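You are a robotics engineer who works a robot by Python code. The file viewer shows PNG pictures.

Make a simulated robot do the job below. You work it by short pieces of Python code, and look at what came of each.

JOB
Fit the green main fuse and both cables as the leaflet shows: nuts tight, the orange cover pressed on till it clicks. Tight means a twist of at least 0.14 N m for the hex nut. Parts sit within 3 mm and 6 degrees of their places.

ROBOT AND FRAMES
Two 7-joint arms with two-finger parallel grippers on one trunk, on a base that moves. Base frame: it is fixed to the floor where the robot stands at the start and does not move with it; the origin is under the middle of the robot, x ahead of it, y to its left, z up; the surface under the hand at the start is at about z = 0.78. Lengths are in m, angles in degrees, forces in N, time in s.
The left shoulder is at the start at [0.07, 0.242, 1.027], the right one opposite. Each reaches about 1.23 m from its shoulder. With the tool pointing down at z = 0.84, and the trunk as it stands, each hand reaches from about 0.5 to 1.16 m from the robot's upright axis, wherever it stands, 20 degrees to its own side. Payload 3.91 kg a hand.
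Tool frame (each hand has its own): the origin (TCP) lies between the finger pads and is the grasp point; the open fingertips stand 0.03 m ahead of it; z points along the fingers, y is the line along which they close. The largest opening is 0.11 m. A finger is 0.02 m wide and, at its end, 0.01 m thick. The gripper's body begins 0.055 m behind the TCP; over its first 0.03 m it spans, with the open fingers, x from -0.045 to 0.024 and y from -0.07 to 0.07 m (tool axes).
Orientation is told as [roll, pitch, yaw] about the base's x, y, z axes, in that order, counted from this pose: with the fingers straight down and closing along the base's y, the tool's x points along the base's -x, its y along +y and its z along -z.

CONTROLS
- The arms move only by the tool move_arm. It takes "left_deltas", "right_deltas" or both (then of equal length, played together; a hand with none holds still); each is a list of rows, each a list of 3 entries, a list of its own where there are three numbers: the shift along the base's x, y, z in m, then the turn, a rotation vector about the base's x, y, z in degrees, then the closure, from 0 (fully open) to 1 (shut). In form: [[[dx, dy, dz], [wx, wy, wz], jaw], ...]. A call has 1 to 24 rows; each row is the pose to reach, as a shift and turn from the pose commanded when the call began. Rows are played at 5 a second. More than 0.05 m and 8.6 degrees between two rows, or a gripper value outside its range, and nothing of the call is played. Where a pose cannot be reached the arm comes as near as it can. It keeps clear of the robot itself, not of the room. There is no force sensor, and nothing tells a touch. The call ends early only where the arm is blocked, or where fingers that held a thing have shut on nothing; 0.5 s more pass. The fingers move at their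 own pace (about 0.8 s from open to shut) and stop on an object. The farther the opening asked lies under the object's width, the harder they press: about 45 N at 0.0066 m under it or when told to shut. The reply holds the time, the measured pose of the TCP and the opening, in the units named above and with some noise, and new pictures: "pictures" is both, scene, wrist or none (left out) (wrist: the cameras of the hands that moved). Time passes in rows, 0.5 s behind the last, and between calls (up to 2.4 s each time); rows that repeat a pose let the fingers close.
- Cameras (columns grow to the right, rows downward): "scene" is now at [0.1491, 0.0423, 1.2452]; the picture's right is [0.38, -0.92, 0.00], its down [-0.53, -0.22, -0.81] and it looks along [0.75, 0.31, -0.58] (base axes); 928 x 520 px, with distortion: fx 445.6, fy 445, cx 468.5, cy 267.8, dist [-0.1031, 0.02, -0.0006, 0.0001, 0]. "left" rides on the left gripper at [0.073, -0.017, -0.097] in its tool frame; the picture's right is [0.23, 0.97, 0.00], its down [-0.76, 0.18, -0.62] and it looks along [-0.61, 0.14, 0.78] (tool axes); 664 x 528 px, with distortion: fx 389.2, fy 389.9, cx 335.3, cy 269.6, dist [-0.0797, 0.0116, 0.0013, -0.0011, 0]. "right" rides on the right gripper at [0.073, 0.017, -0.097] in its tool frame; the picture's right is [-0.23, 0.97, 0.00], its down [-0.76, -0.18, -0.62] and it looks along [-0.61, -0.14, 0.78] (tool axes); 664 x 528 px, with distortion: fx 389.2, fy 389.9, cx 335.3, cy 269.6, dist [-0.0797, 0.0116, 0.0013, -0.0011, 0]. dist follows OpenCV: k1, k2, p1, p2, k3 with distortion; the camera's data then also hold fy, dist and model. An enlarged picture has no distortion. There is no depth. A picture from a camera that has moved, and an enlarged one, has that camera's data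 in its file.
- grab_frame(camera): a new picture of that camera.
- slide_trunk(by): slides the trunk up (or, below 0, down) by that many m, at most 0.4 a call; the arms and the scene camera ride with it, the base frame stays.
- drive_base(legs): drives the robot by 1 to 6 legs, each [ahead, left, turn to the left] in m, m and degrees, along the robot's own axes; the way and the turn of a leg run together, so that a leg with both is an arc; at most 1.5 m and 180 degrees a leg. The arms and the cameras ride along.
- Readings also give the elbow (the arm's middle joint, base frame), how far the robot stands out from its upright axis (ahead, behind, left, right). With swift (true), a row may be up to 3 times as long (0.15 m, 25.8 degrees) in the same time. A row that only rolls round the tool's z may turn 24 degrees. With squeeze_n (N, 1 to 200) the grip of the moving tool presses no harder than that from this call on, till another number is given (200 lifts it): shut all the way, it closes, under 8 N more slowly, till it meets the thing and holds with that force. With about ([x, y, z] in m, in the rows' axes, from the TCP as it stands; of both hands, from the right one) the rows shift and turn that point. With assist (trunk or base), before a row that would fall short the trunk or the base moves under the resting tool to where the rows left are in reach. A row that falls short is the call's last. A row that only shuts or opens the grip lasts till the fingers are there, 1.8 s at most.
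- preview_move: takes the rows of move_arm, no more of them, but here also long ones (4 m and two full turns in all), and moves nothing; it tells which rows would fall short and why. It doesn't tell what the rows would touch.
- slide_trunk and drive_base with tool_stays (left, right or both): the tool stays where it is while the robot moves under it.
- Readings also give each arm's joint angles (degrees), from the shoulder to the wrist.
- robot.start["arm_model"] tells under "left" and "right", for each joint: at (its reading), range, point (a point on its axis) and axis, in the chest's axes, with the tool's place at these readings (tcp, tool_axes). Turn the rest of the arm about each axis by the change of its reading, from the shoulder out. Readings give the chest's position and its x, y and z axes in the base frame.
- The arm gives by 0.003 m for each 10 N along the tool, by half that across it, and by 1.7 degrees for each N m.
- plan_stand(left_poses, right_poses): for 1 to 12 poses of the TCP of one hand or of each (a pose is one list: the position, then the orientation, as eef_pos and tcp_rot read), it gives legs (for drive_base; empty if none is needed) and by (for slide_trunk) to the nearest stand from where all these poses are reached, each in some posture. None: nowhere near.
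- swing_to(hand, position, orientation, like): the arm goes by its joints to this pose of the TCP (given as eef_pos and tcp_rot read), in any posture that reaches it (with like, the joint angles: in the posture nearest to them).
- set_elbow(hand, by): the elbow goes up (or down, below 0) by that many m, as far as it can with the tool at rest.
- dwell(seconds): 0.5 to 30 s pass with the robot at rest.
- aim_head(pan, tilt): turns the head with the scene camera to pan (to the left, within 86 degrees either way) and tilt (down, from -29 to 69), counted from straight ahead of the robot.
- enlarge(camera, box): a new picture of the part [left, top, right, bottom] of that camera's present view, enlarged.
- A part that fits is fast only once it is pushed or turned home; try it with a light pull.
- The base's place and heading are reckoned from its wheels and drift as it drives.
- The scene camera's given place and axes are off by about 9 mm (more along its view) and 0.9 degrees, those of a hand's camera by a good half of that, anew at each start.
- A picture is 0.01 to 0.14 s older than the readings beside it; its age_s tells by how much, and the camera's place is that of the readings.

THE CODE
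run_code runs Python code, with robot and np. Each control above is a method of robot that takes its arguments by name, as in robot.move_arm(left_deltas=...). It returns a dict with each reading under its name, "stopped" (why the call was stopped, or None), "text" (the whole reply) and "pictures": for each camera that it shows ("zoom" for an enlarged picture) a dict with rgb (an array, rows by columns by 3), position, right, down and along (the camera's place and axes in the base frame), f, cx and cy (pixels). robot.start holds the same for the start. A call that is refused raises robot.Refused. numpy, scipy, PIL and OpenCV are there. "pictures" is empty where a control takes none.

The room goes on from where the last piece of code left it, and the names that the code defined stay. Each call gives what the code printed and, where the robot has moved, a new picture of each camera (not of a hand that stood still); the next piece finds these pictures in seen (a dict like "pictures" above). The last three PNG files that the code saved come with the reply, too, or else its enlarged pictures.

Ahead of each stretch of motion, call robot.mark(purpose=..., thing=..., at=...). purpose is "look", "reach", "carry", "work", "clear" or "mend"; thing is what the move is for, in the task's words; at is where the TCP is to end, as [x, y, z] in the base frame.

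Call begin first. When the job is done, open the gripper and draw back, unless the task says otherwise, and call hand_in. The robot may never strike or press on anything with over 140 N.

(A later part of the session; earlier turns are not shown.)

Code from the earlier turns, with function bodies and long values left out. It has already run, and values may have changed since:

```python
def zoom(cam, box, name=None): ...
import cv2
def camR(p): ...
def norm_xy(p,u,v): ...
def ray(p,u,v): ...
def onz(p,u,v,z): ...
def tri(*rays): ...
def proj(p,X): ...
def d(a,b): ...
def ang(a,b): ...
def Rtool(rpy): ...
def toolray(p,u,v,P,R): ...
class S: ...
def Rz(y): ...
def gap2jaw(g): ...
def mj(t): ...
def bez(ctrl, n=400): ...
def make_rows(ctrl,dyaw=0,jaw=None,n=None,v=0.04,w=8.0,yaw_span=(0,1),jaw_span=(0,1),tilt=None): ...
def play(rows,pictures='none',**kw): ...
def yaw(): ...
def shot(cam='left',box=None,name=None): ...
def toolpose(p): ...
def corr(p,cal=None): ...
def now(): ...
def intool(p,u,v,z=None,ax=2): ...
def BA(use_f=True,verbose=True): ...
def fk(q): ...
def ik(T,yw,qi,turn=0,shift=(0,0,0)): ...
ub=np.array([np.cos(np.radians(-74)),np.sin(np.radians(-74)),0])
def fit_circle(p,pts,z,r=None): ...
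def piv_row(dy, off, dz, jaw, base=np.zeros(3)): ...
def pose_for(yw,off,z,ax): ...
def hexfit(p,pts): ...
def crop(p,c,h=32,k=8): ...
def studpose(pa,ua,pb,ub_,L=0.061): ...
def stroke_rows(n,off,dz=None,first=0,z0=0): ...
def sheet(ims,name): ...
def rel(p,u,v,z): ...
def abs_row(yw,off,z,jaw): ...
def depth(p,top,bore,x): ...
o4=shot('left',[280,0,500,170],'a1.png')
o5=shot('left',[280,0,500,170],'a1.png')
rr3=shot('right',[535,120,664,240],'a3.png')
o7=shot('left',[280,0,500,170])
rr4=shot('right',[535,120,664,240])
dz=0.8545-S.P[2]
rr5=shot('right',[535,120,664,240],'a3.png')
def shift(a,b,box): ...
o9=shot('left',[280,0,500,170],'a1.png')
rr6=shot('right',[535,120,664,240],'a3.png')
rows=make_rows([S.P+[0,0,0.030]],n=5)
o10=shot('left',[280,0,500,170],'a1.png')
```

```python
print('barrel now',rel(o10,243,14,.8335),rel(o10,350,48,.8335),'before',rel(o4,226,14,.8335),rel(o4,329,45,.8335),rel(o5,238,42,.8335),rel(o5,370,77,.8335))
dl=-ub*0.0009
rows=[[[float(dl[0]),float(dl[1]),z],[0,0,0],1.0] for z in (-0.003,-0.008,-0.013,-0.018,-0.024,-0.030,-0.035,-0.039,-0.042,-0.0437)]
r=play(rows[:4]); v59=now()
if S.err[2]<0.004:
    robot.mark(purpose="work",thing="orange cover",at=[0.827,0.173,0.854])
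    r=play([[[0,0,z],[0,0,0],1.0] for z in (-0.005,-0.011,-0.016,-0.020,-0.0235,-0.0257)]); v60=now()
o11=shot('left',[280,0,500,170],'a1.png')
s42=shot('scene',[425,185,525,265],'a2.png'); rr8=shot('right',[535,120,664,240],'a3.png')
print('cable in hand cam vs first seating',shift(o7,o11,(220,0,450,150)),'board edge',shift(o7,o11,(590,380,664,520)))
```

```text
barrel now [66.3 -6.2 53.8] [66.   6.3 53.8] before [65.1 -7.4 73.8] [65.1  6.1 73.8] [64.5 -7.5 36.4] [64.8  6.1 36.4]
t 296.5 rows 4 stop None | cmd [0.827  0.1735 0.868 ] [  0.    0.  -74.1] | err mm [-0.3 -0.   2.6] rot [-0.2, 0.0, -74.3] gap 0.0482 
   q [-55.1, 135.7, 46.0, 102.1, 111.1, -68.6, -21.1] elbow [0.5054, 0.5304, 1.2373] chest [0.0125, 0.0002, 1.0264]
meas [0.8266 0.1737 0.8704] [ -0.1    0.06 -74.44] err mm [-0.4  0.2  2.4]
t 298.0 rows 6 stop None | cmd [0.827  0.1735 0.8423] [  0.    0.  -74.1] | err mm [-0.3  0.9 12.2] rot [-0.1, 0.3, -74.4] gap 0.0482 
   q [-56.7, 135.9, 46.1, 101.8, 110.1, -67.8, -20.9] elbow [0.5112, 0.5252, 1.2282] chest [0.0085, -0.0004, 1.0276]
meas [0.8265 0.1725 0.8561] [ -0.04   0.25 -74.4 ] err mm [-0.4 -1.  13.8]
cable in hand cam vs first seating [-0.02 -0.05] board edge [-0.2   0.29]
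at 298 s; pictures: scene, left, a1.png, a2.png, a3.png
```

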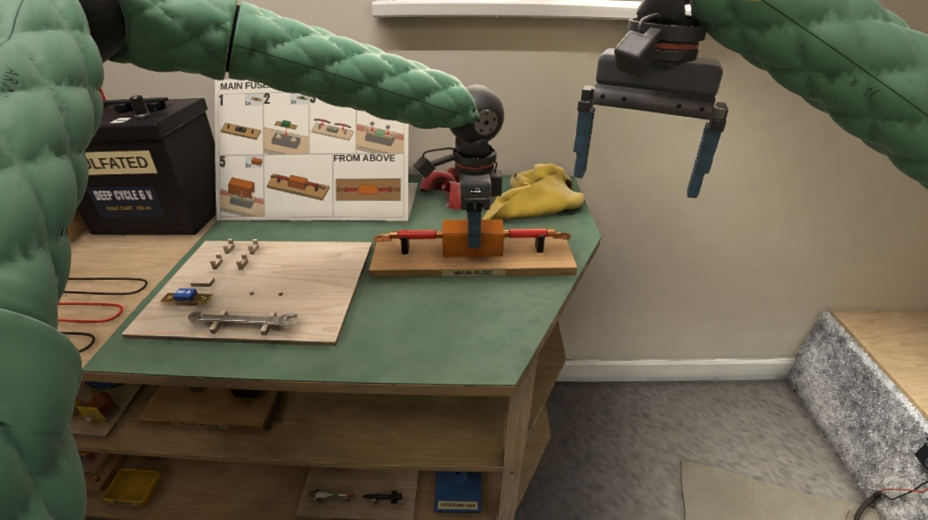

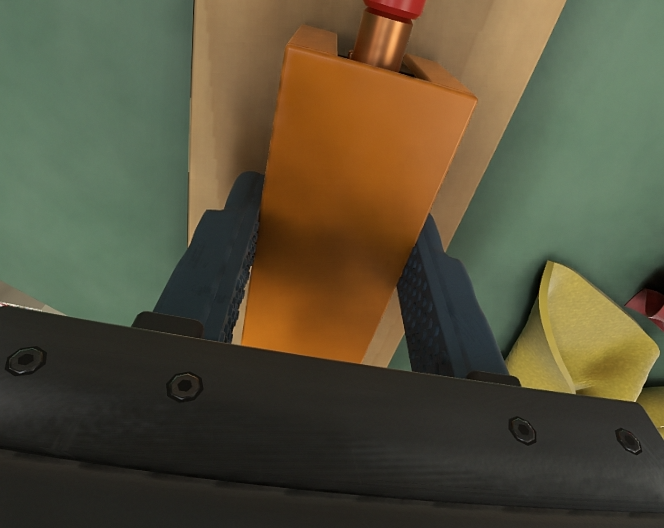

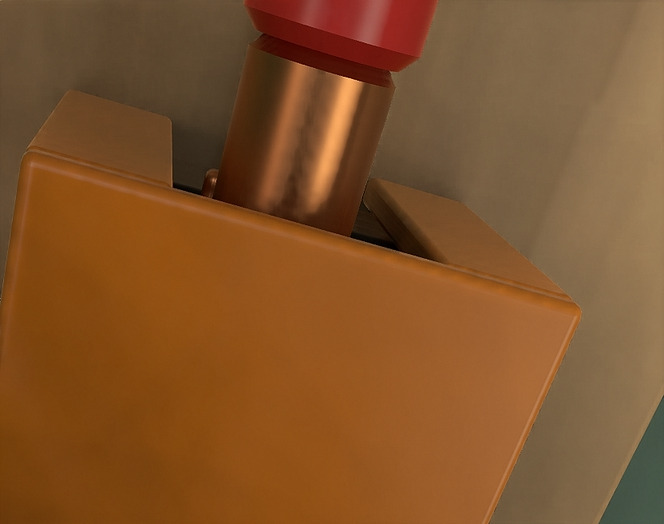

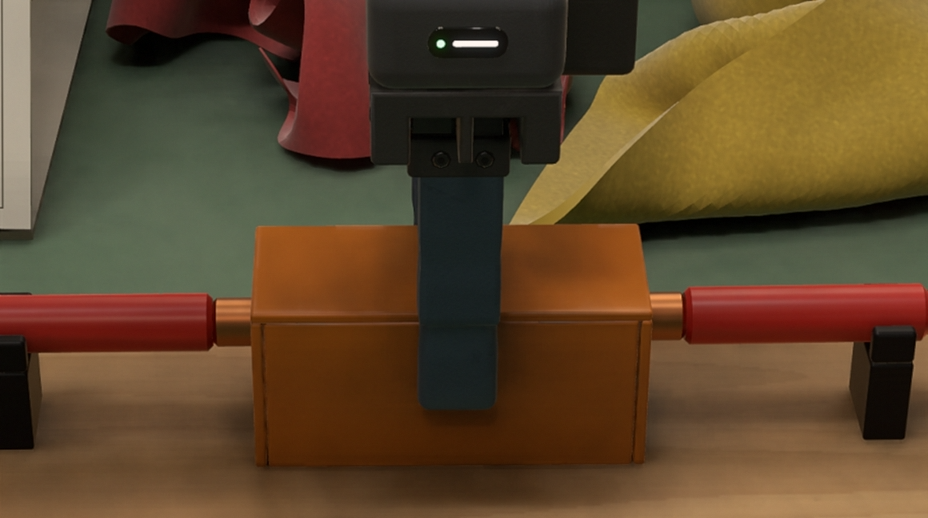

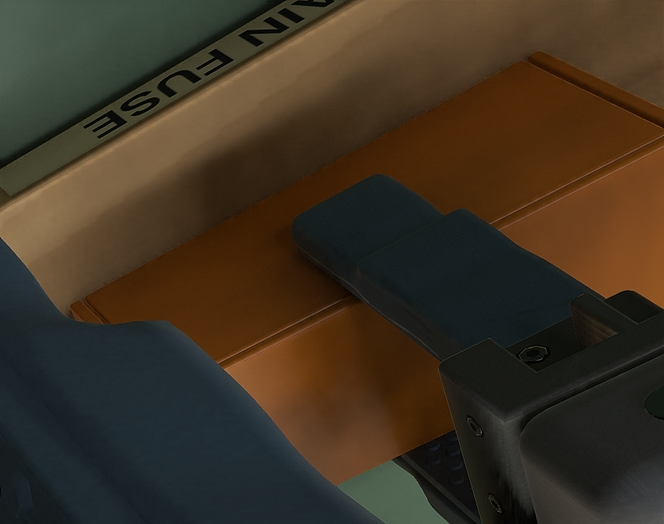

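```python
dz=0.8538-S.P[2]
r=play([[[0,0,dz*k],[0,0,0],1.0] for k in (0.4,0.72,0.9,0.97,1.0)]); v61=now()
o12=shot('left',[280,0,500,170],'a1.png')
print('cable in hand cam',shift(o11,o12,(220,0,450,150)),'board edge',shift(o11,o12,(590,380,664,520)))
```

```text
t 299.1 rows 5 stop None | cmd [0.827  0.1735 0.8538] [  0.    0.  -74.1] | err mm [-0.4  0.9  0.7] rot [-0.1, 0.3, -74.4] gap 0.0482 
   q [-56.3, 135.7, 45.9, 102.2, 110.0, -67.8, -20.6] elbow [0.5106, 0.5288, 1.2295] chest [0.0118, 0.0008, 1.0263]
meas [0.8266 0.1726 0.856 ] [ -0.02   0.23 -74.41] err mm [-0.4 -0.9  2.2]
cable in hand cam [0.16 0.24] board edge [-0.09  0.3 ]
at 299 s; pictures: scene, a1.png
```

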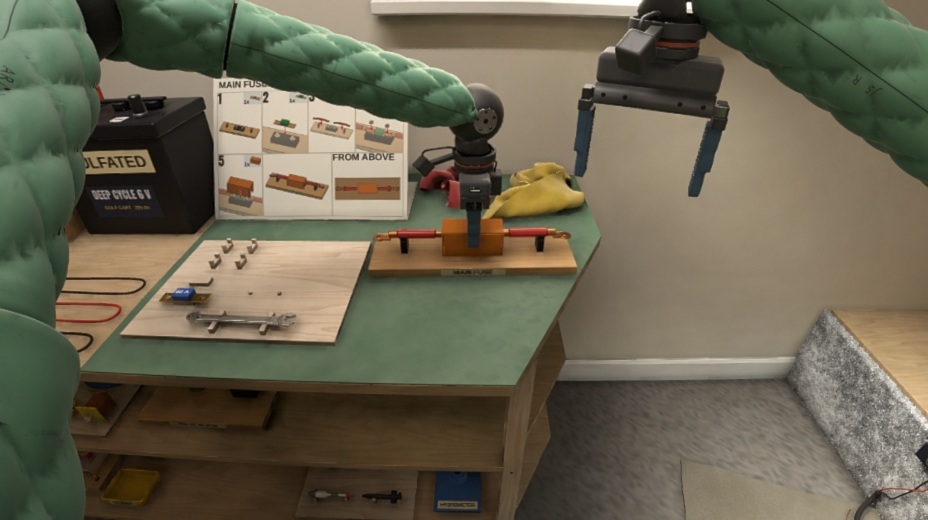

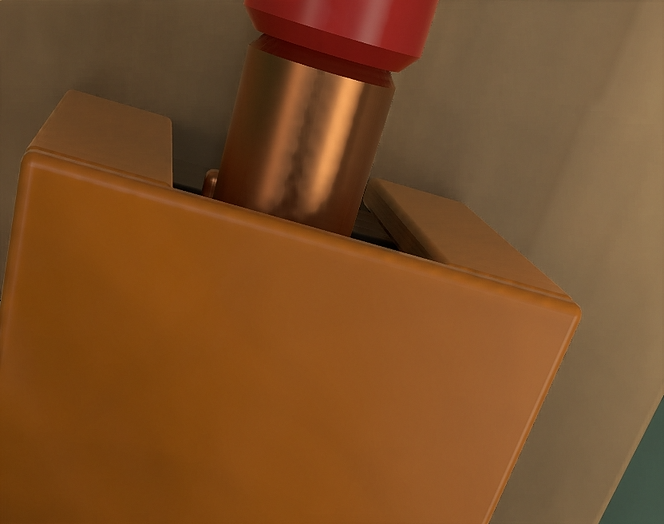

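```python
r=play([[[0,0,0.0006],[0,0,0],1.0]]); v62=now()
o13=shot('left',[280,0,500,170],'a1.png')
print('cable in hand cam',shift(o11,o13,(220,0,450,150)),'board edge',shift(o11,o13,(590,380,664,520)))
```

```text
t 299.4 rows 1 stop None | cmd [0.827  0.1735 0.8544] [  0.    0.  -74.1] | err mm [-0.3  1.   0.1] rot [-0.1, 0.2, -74.4] gap 0.0482 
   q [-56.3, 135.7, 45.9, 102.2, 110.0, -67.8, -20.6] elbow [0.5106, 0.5288, 1.2295] chest [0.0119, 0.0007, 1.0264]
meas [0.8265 0.1726 0.8561] [ -0.05   0.23 -74.41] err mm [-0.5 -0.9  1.7]
cable in hand cam [-0.11  0.19] board edge [-0.12  0.42]
at 299 s; pictures: scene, a1.png
```

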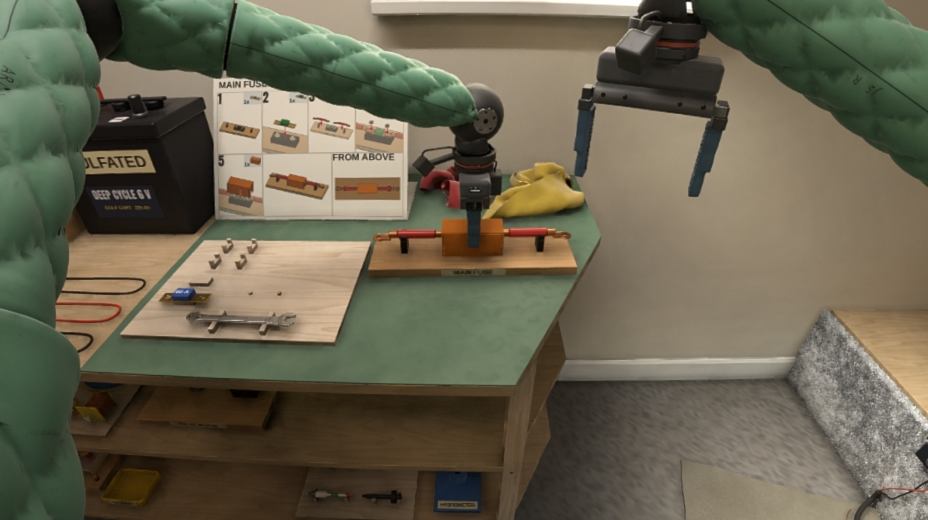

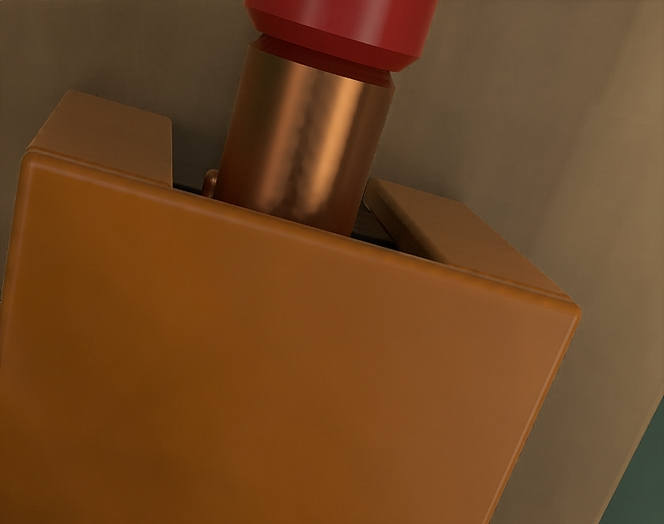

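```python
robot.mark(purpose="clear",thing="orange cover",at=[0.76,0.25,1.01])
r=play([[[0,0,-0.002],[0,0,0],1.0],[[0,0,-0.002],[0,0,0],gap2jaw(0.07)]])
P=S.P.copy()
rows=make_rows([P+[0,0,0.05],P+[-0.005,0.005,0.11],[0.76,0.25,1.01]],jaw=0.0,jaw_span=(0.1,0.7))
r=play(rows); v63=now()
s43=shot('scene',[360,185,590,290],'a1.png'); rr9=shot('right',[535,120,664,240],'a2.png'); l9=shot('left',[200,0,664,370],'a3.png')
```

```text
t 300.1 rows 2 stop None | cmd [0.827  0.1735 0.8524] [  0.    0.  -74.1] | err mm [-0.2  1.6  1.9] rot [-0.2, 0.2, -74.4] gap 0.0701 
   q [-56.3, 135.7, 45.9, 102.3, 110.0, -67.8, -20.6] elbow [0.511, 0.5293, 1.229] chest [0.0108, 0.0012, 1.0247]
t 302.1 rows 8 stop None | cmd [0.76 0.25 1.01] [  0.    0.  -74.1] | err mm [-1.2 -0.4  1.6] rot [-0.2, -0.2, -74.4] gap 0.11 
   q [-40.8, 125.1, 46.9, 108.8, 114.4, -81.8, -23.6] elbow [0.4059, 0.6129, 1.2621] chest [0.0092, 0.0021, 1.0258]
meas [0.7583 0.2515 1.0126] [ -0.09  -0.29 -74.53] err mm [-1.7  1.5  2.6]
at 302 s; pictures: scene, left, a1.png, a2.png, a3.png
```

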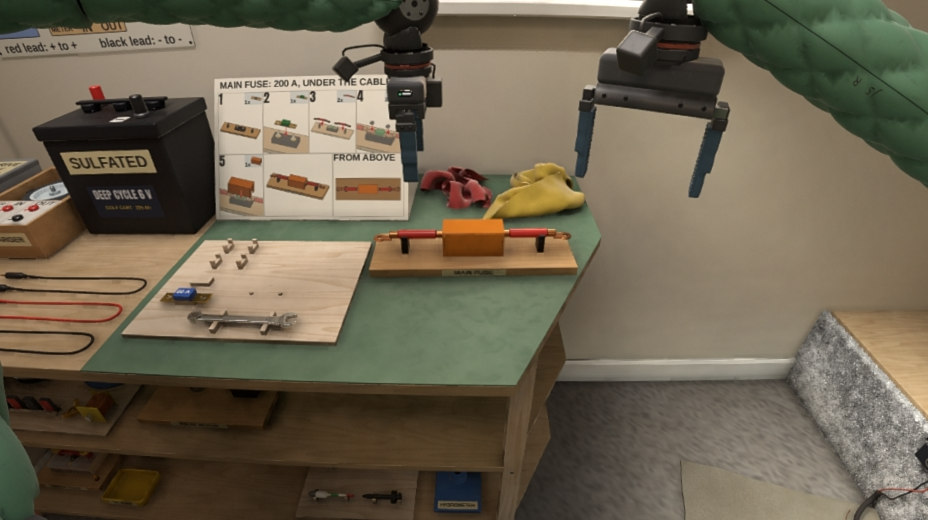

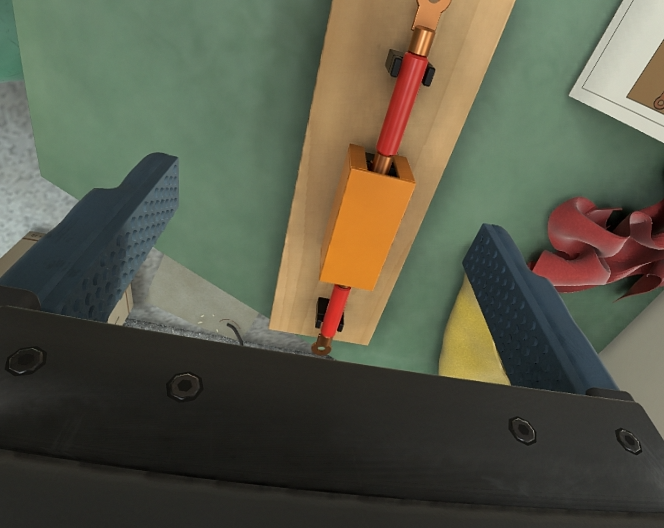

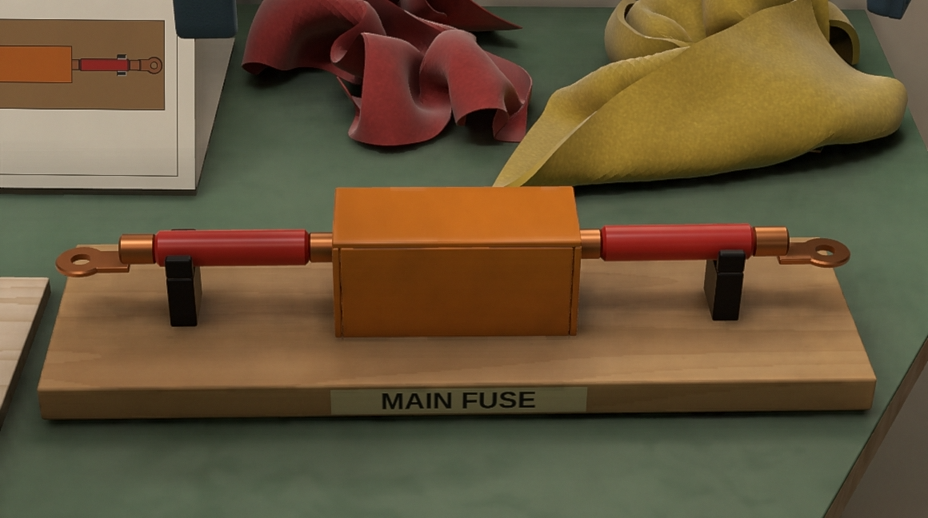

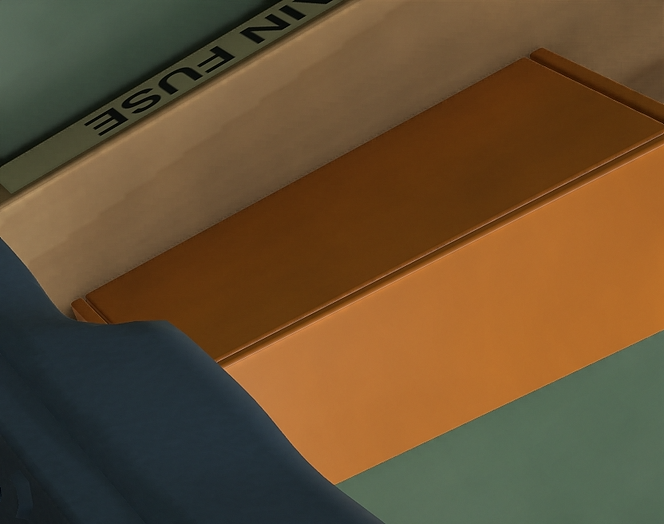

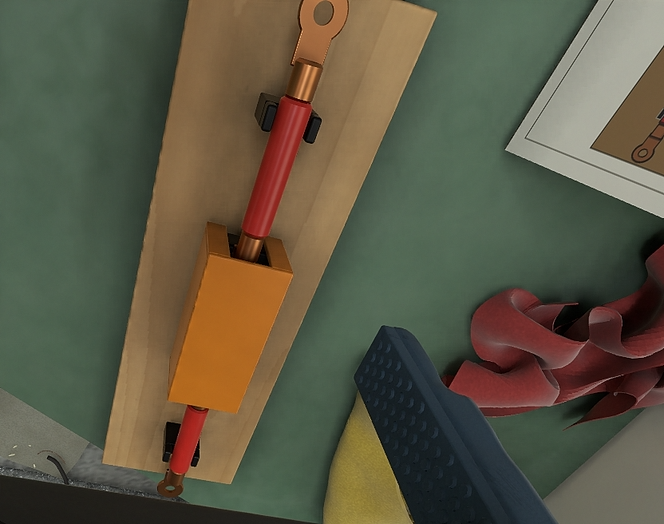

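Request:
hand_in()

```text
Handed in.
```

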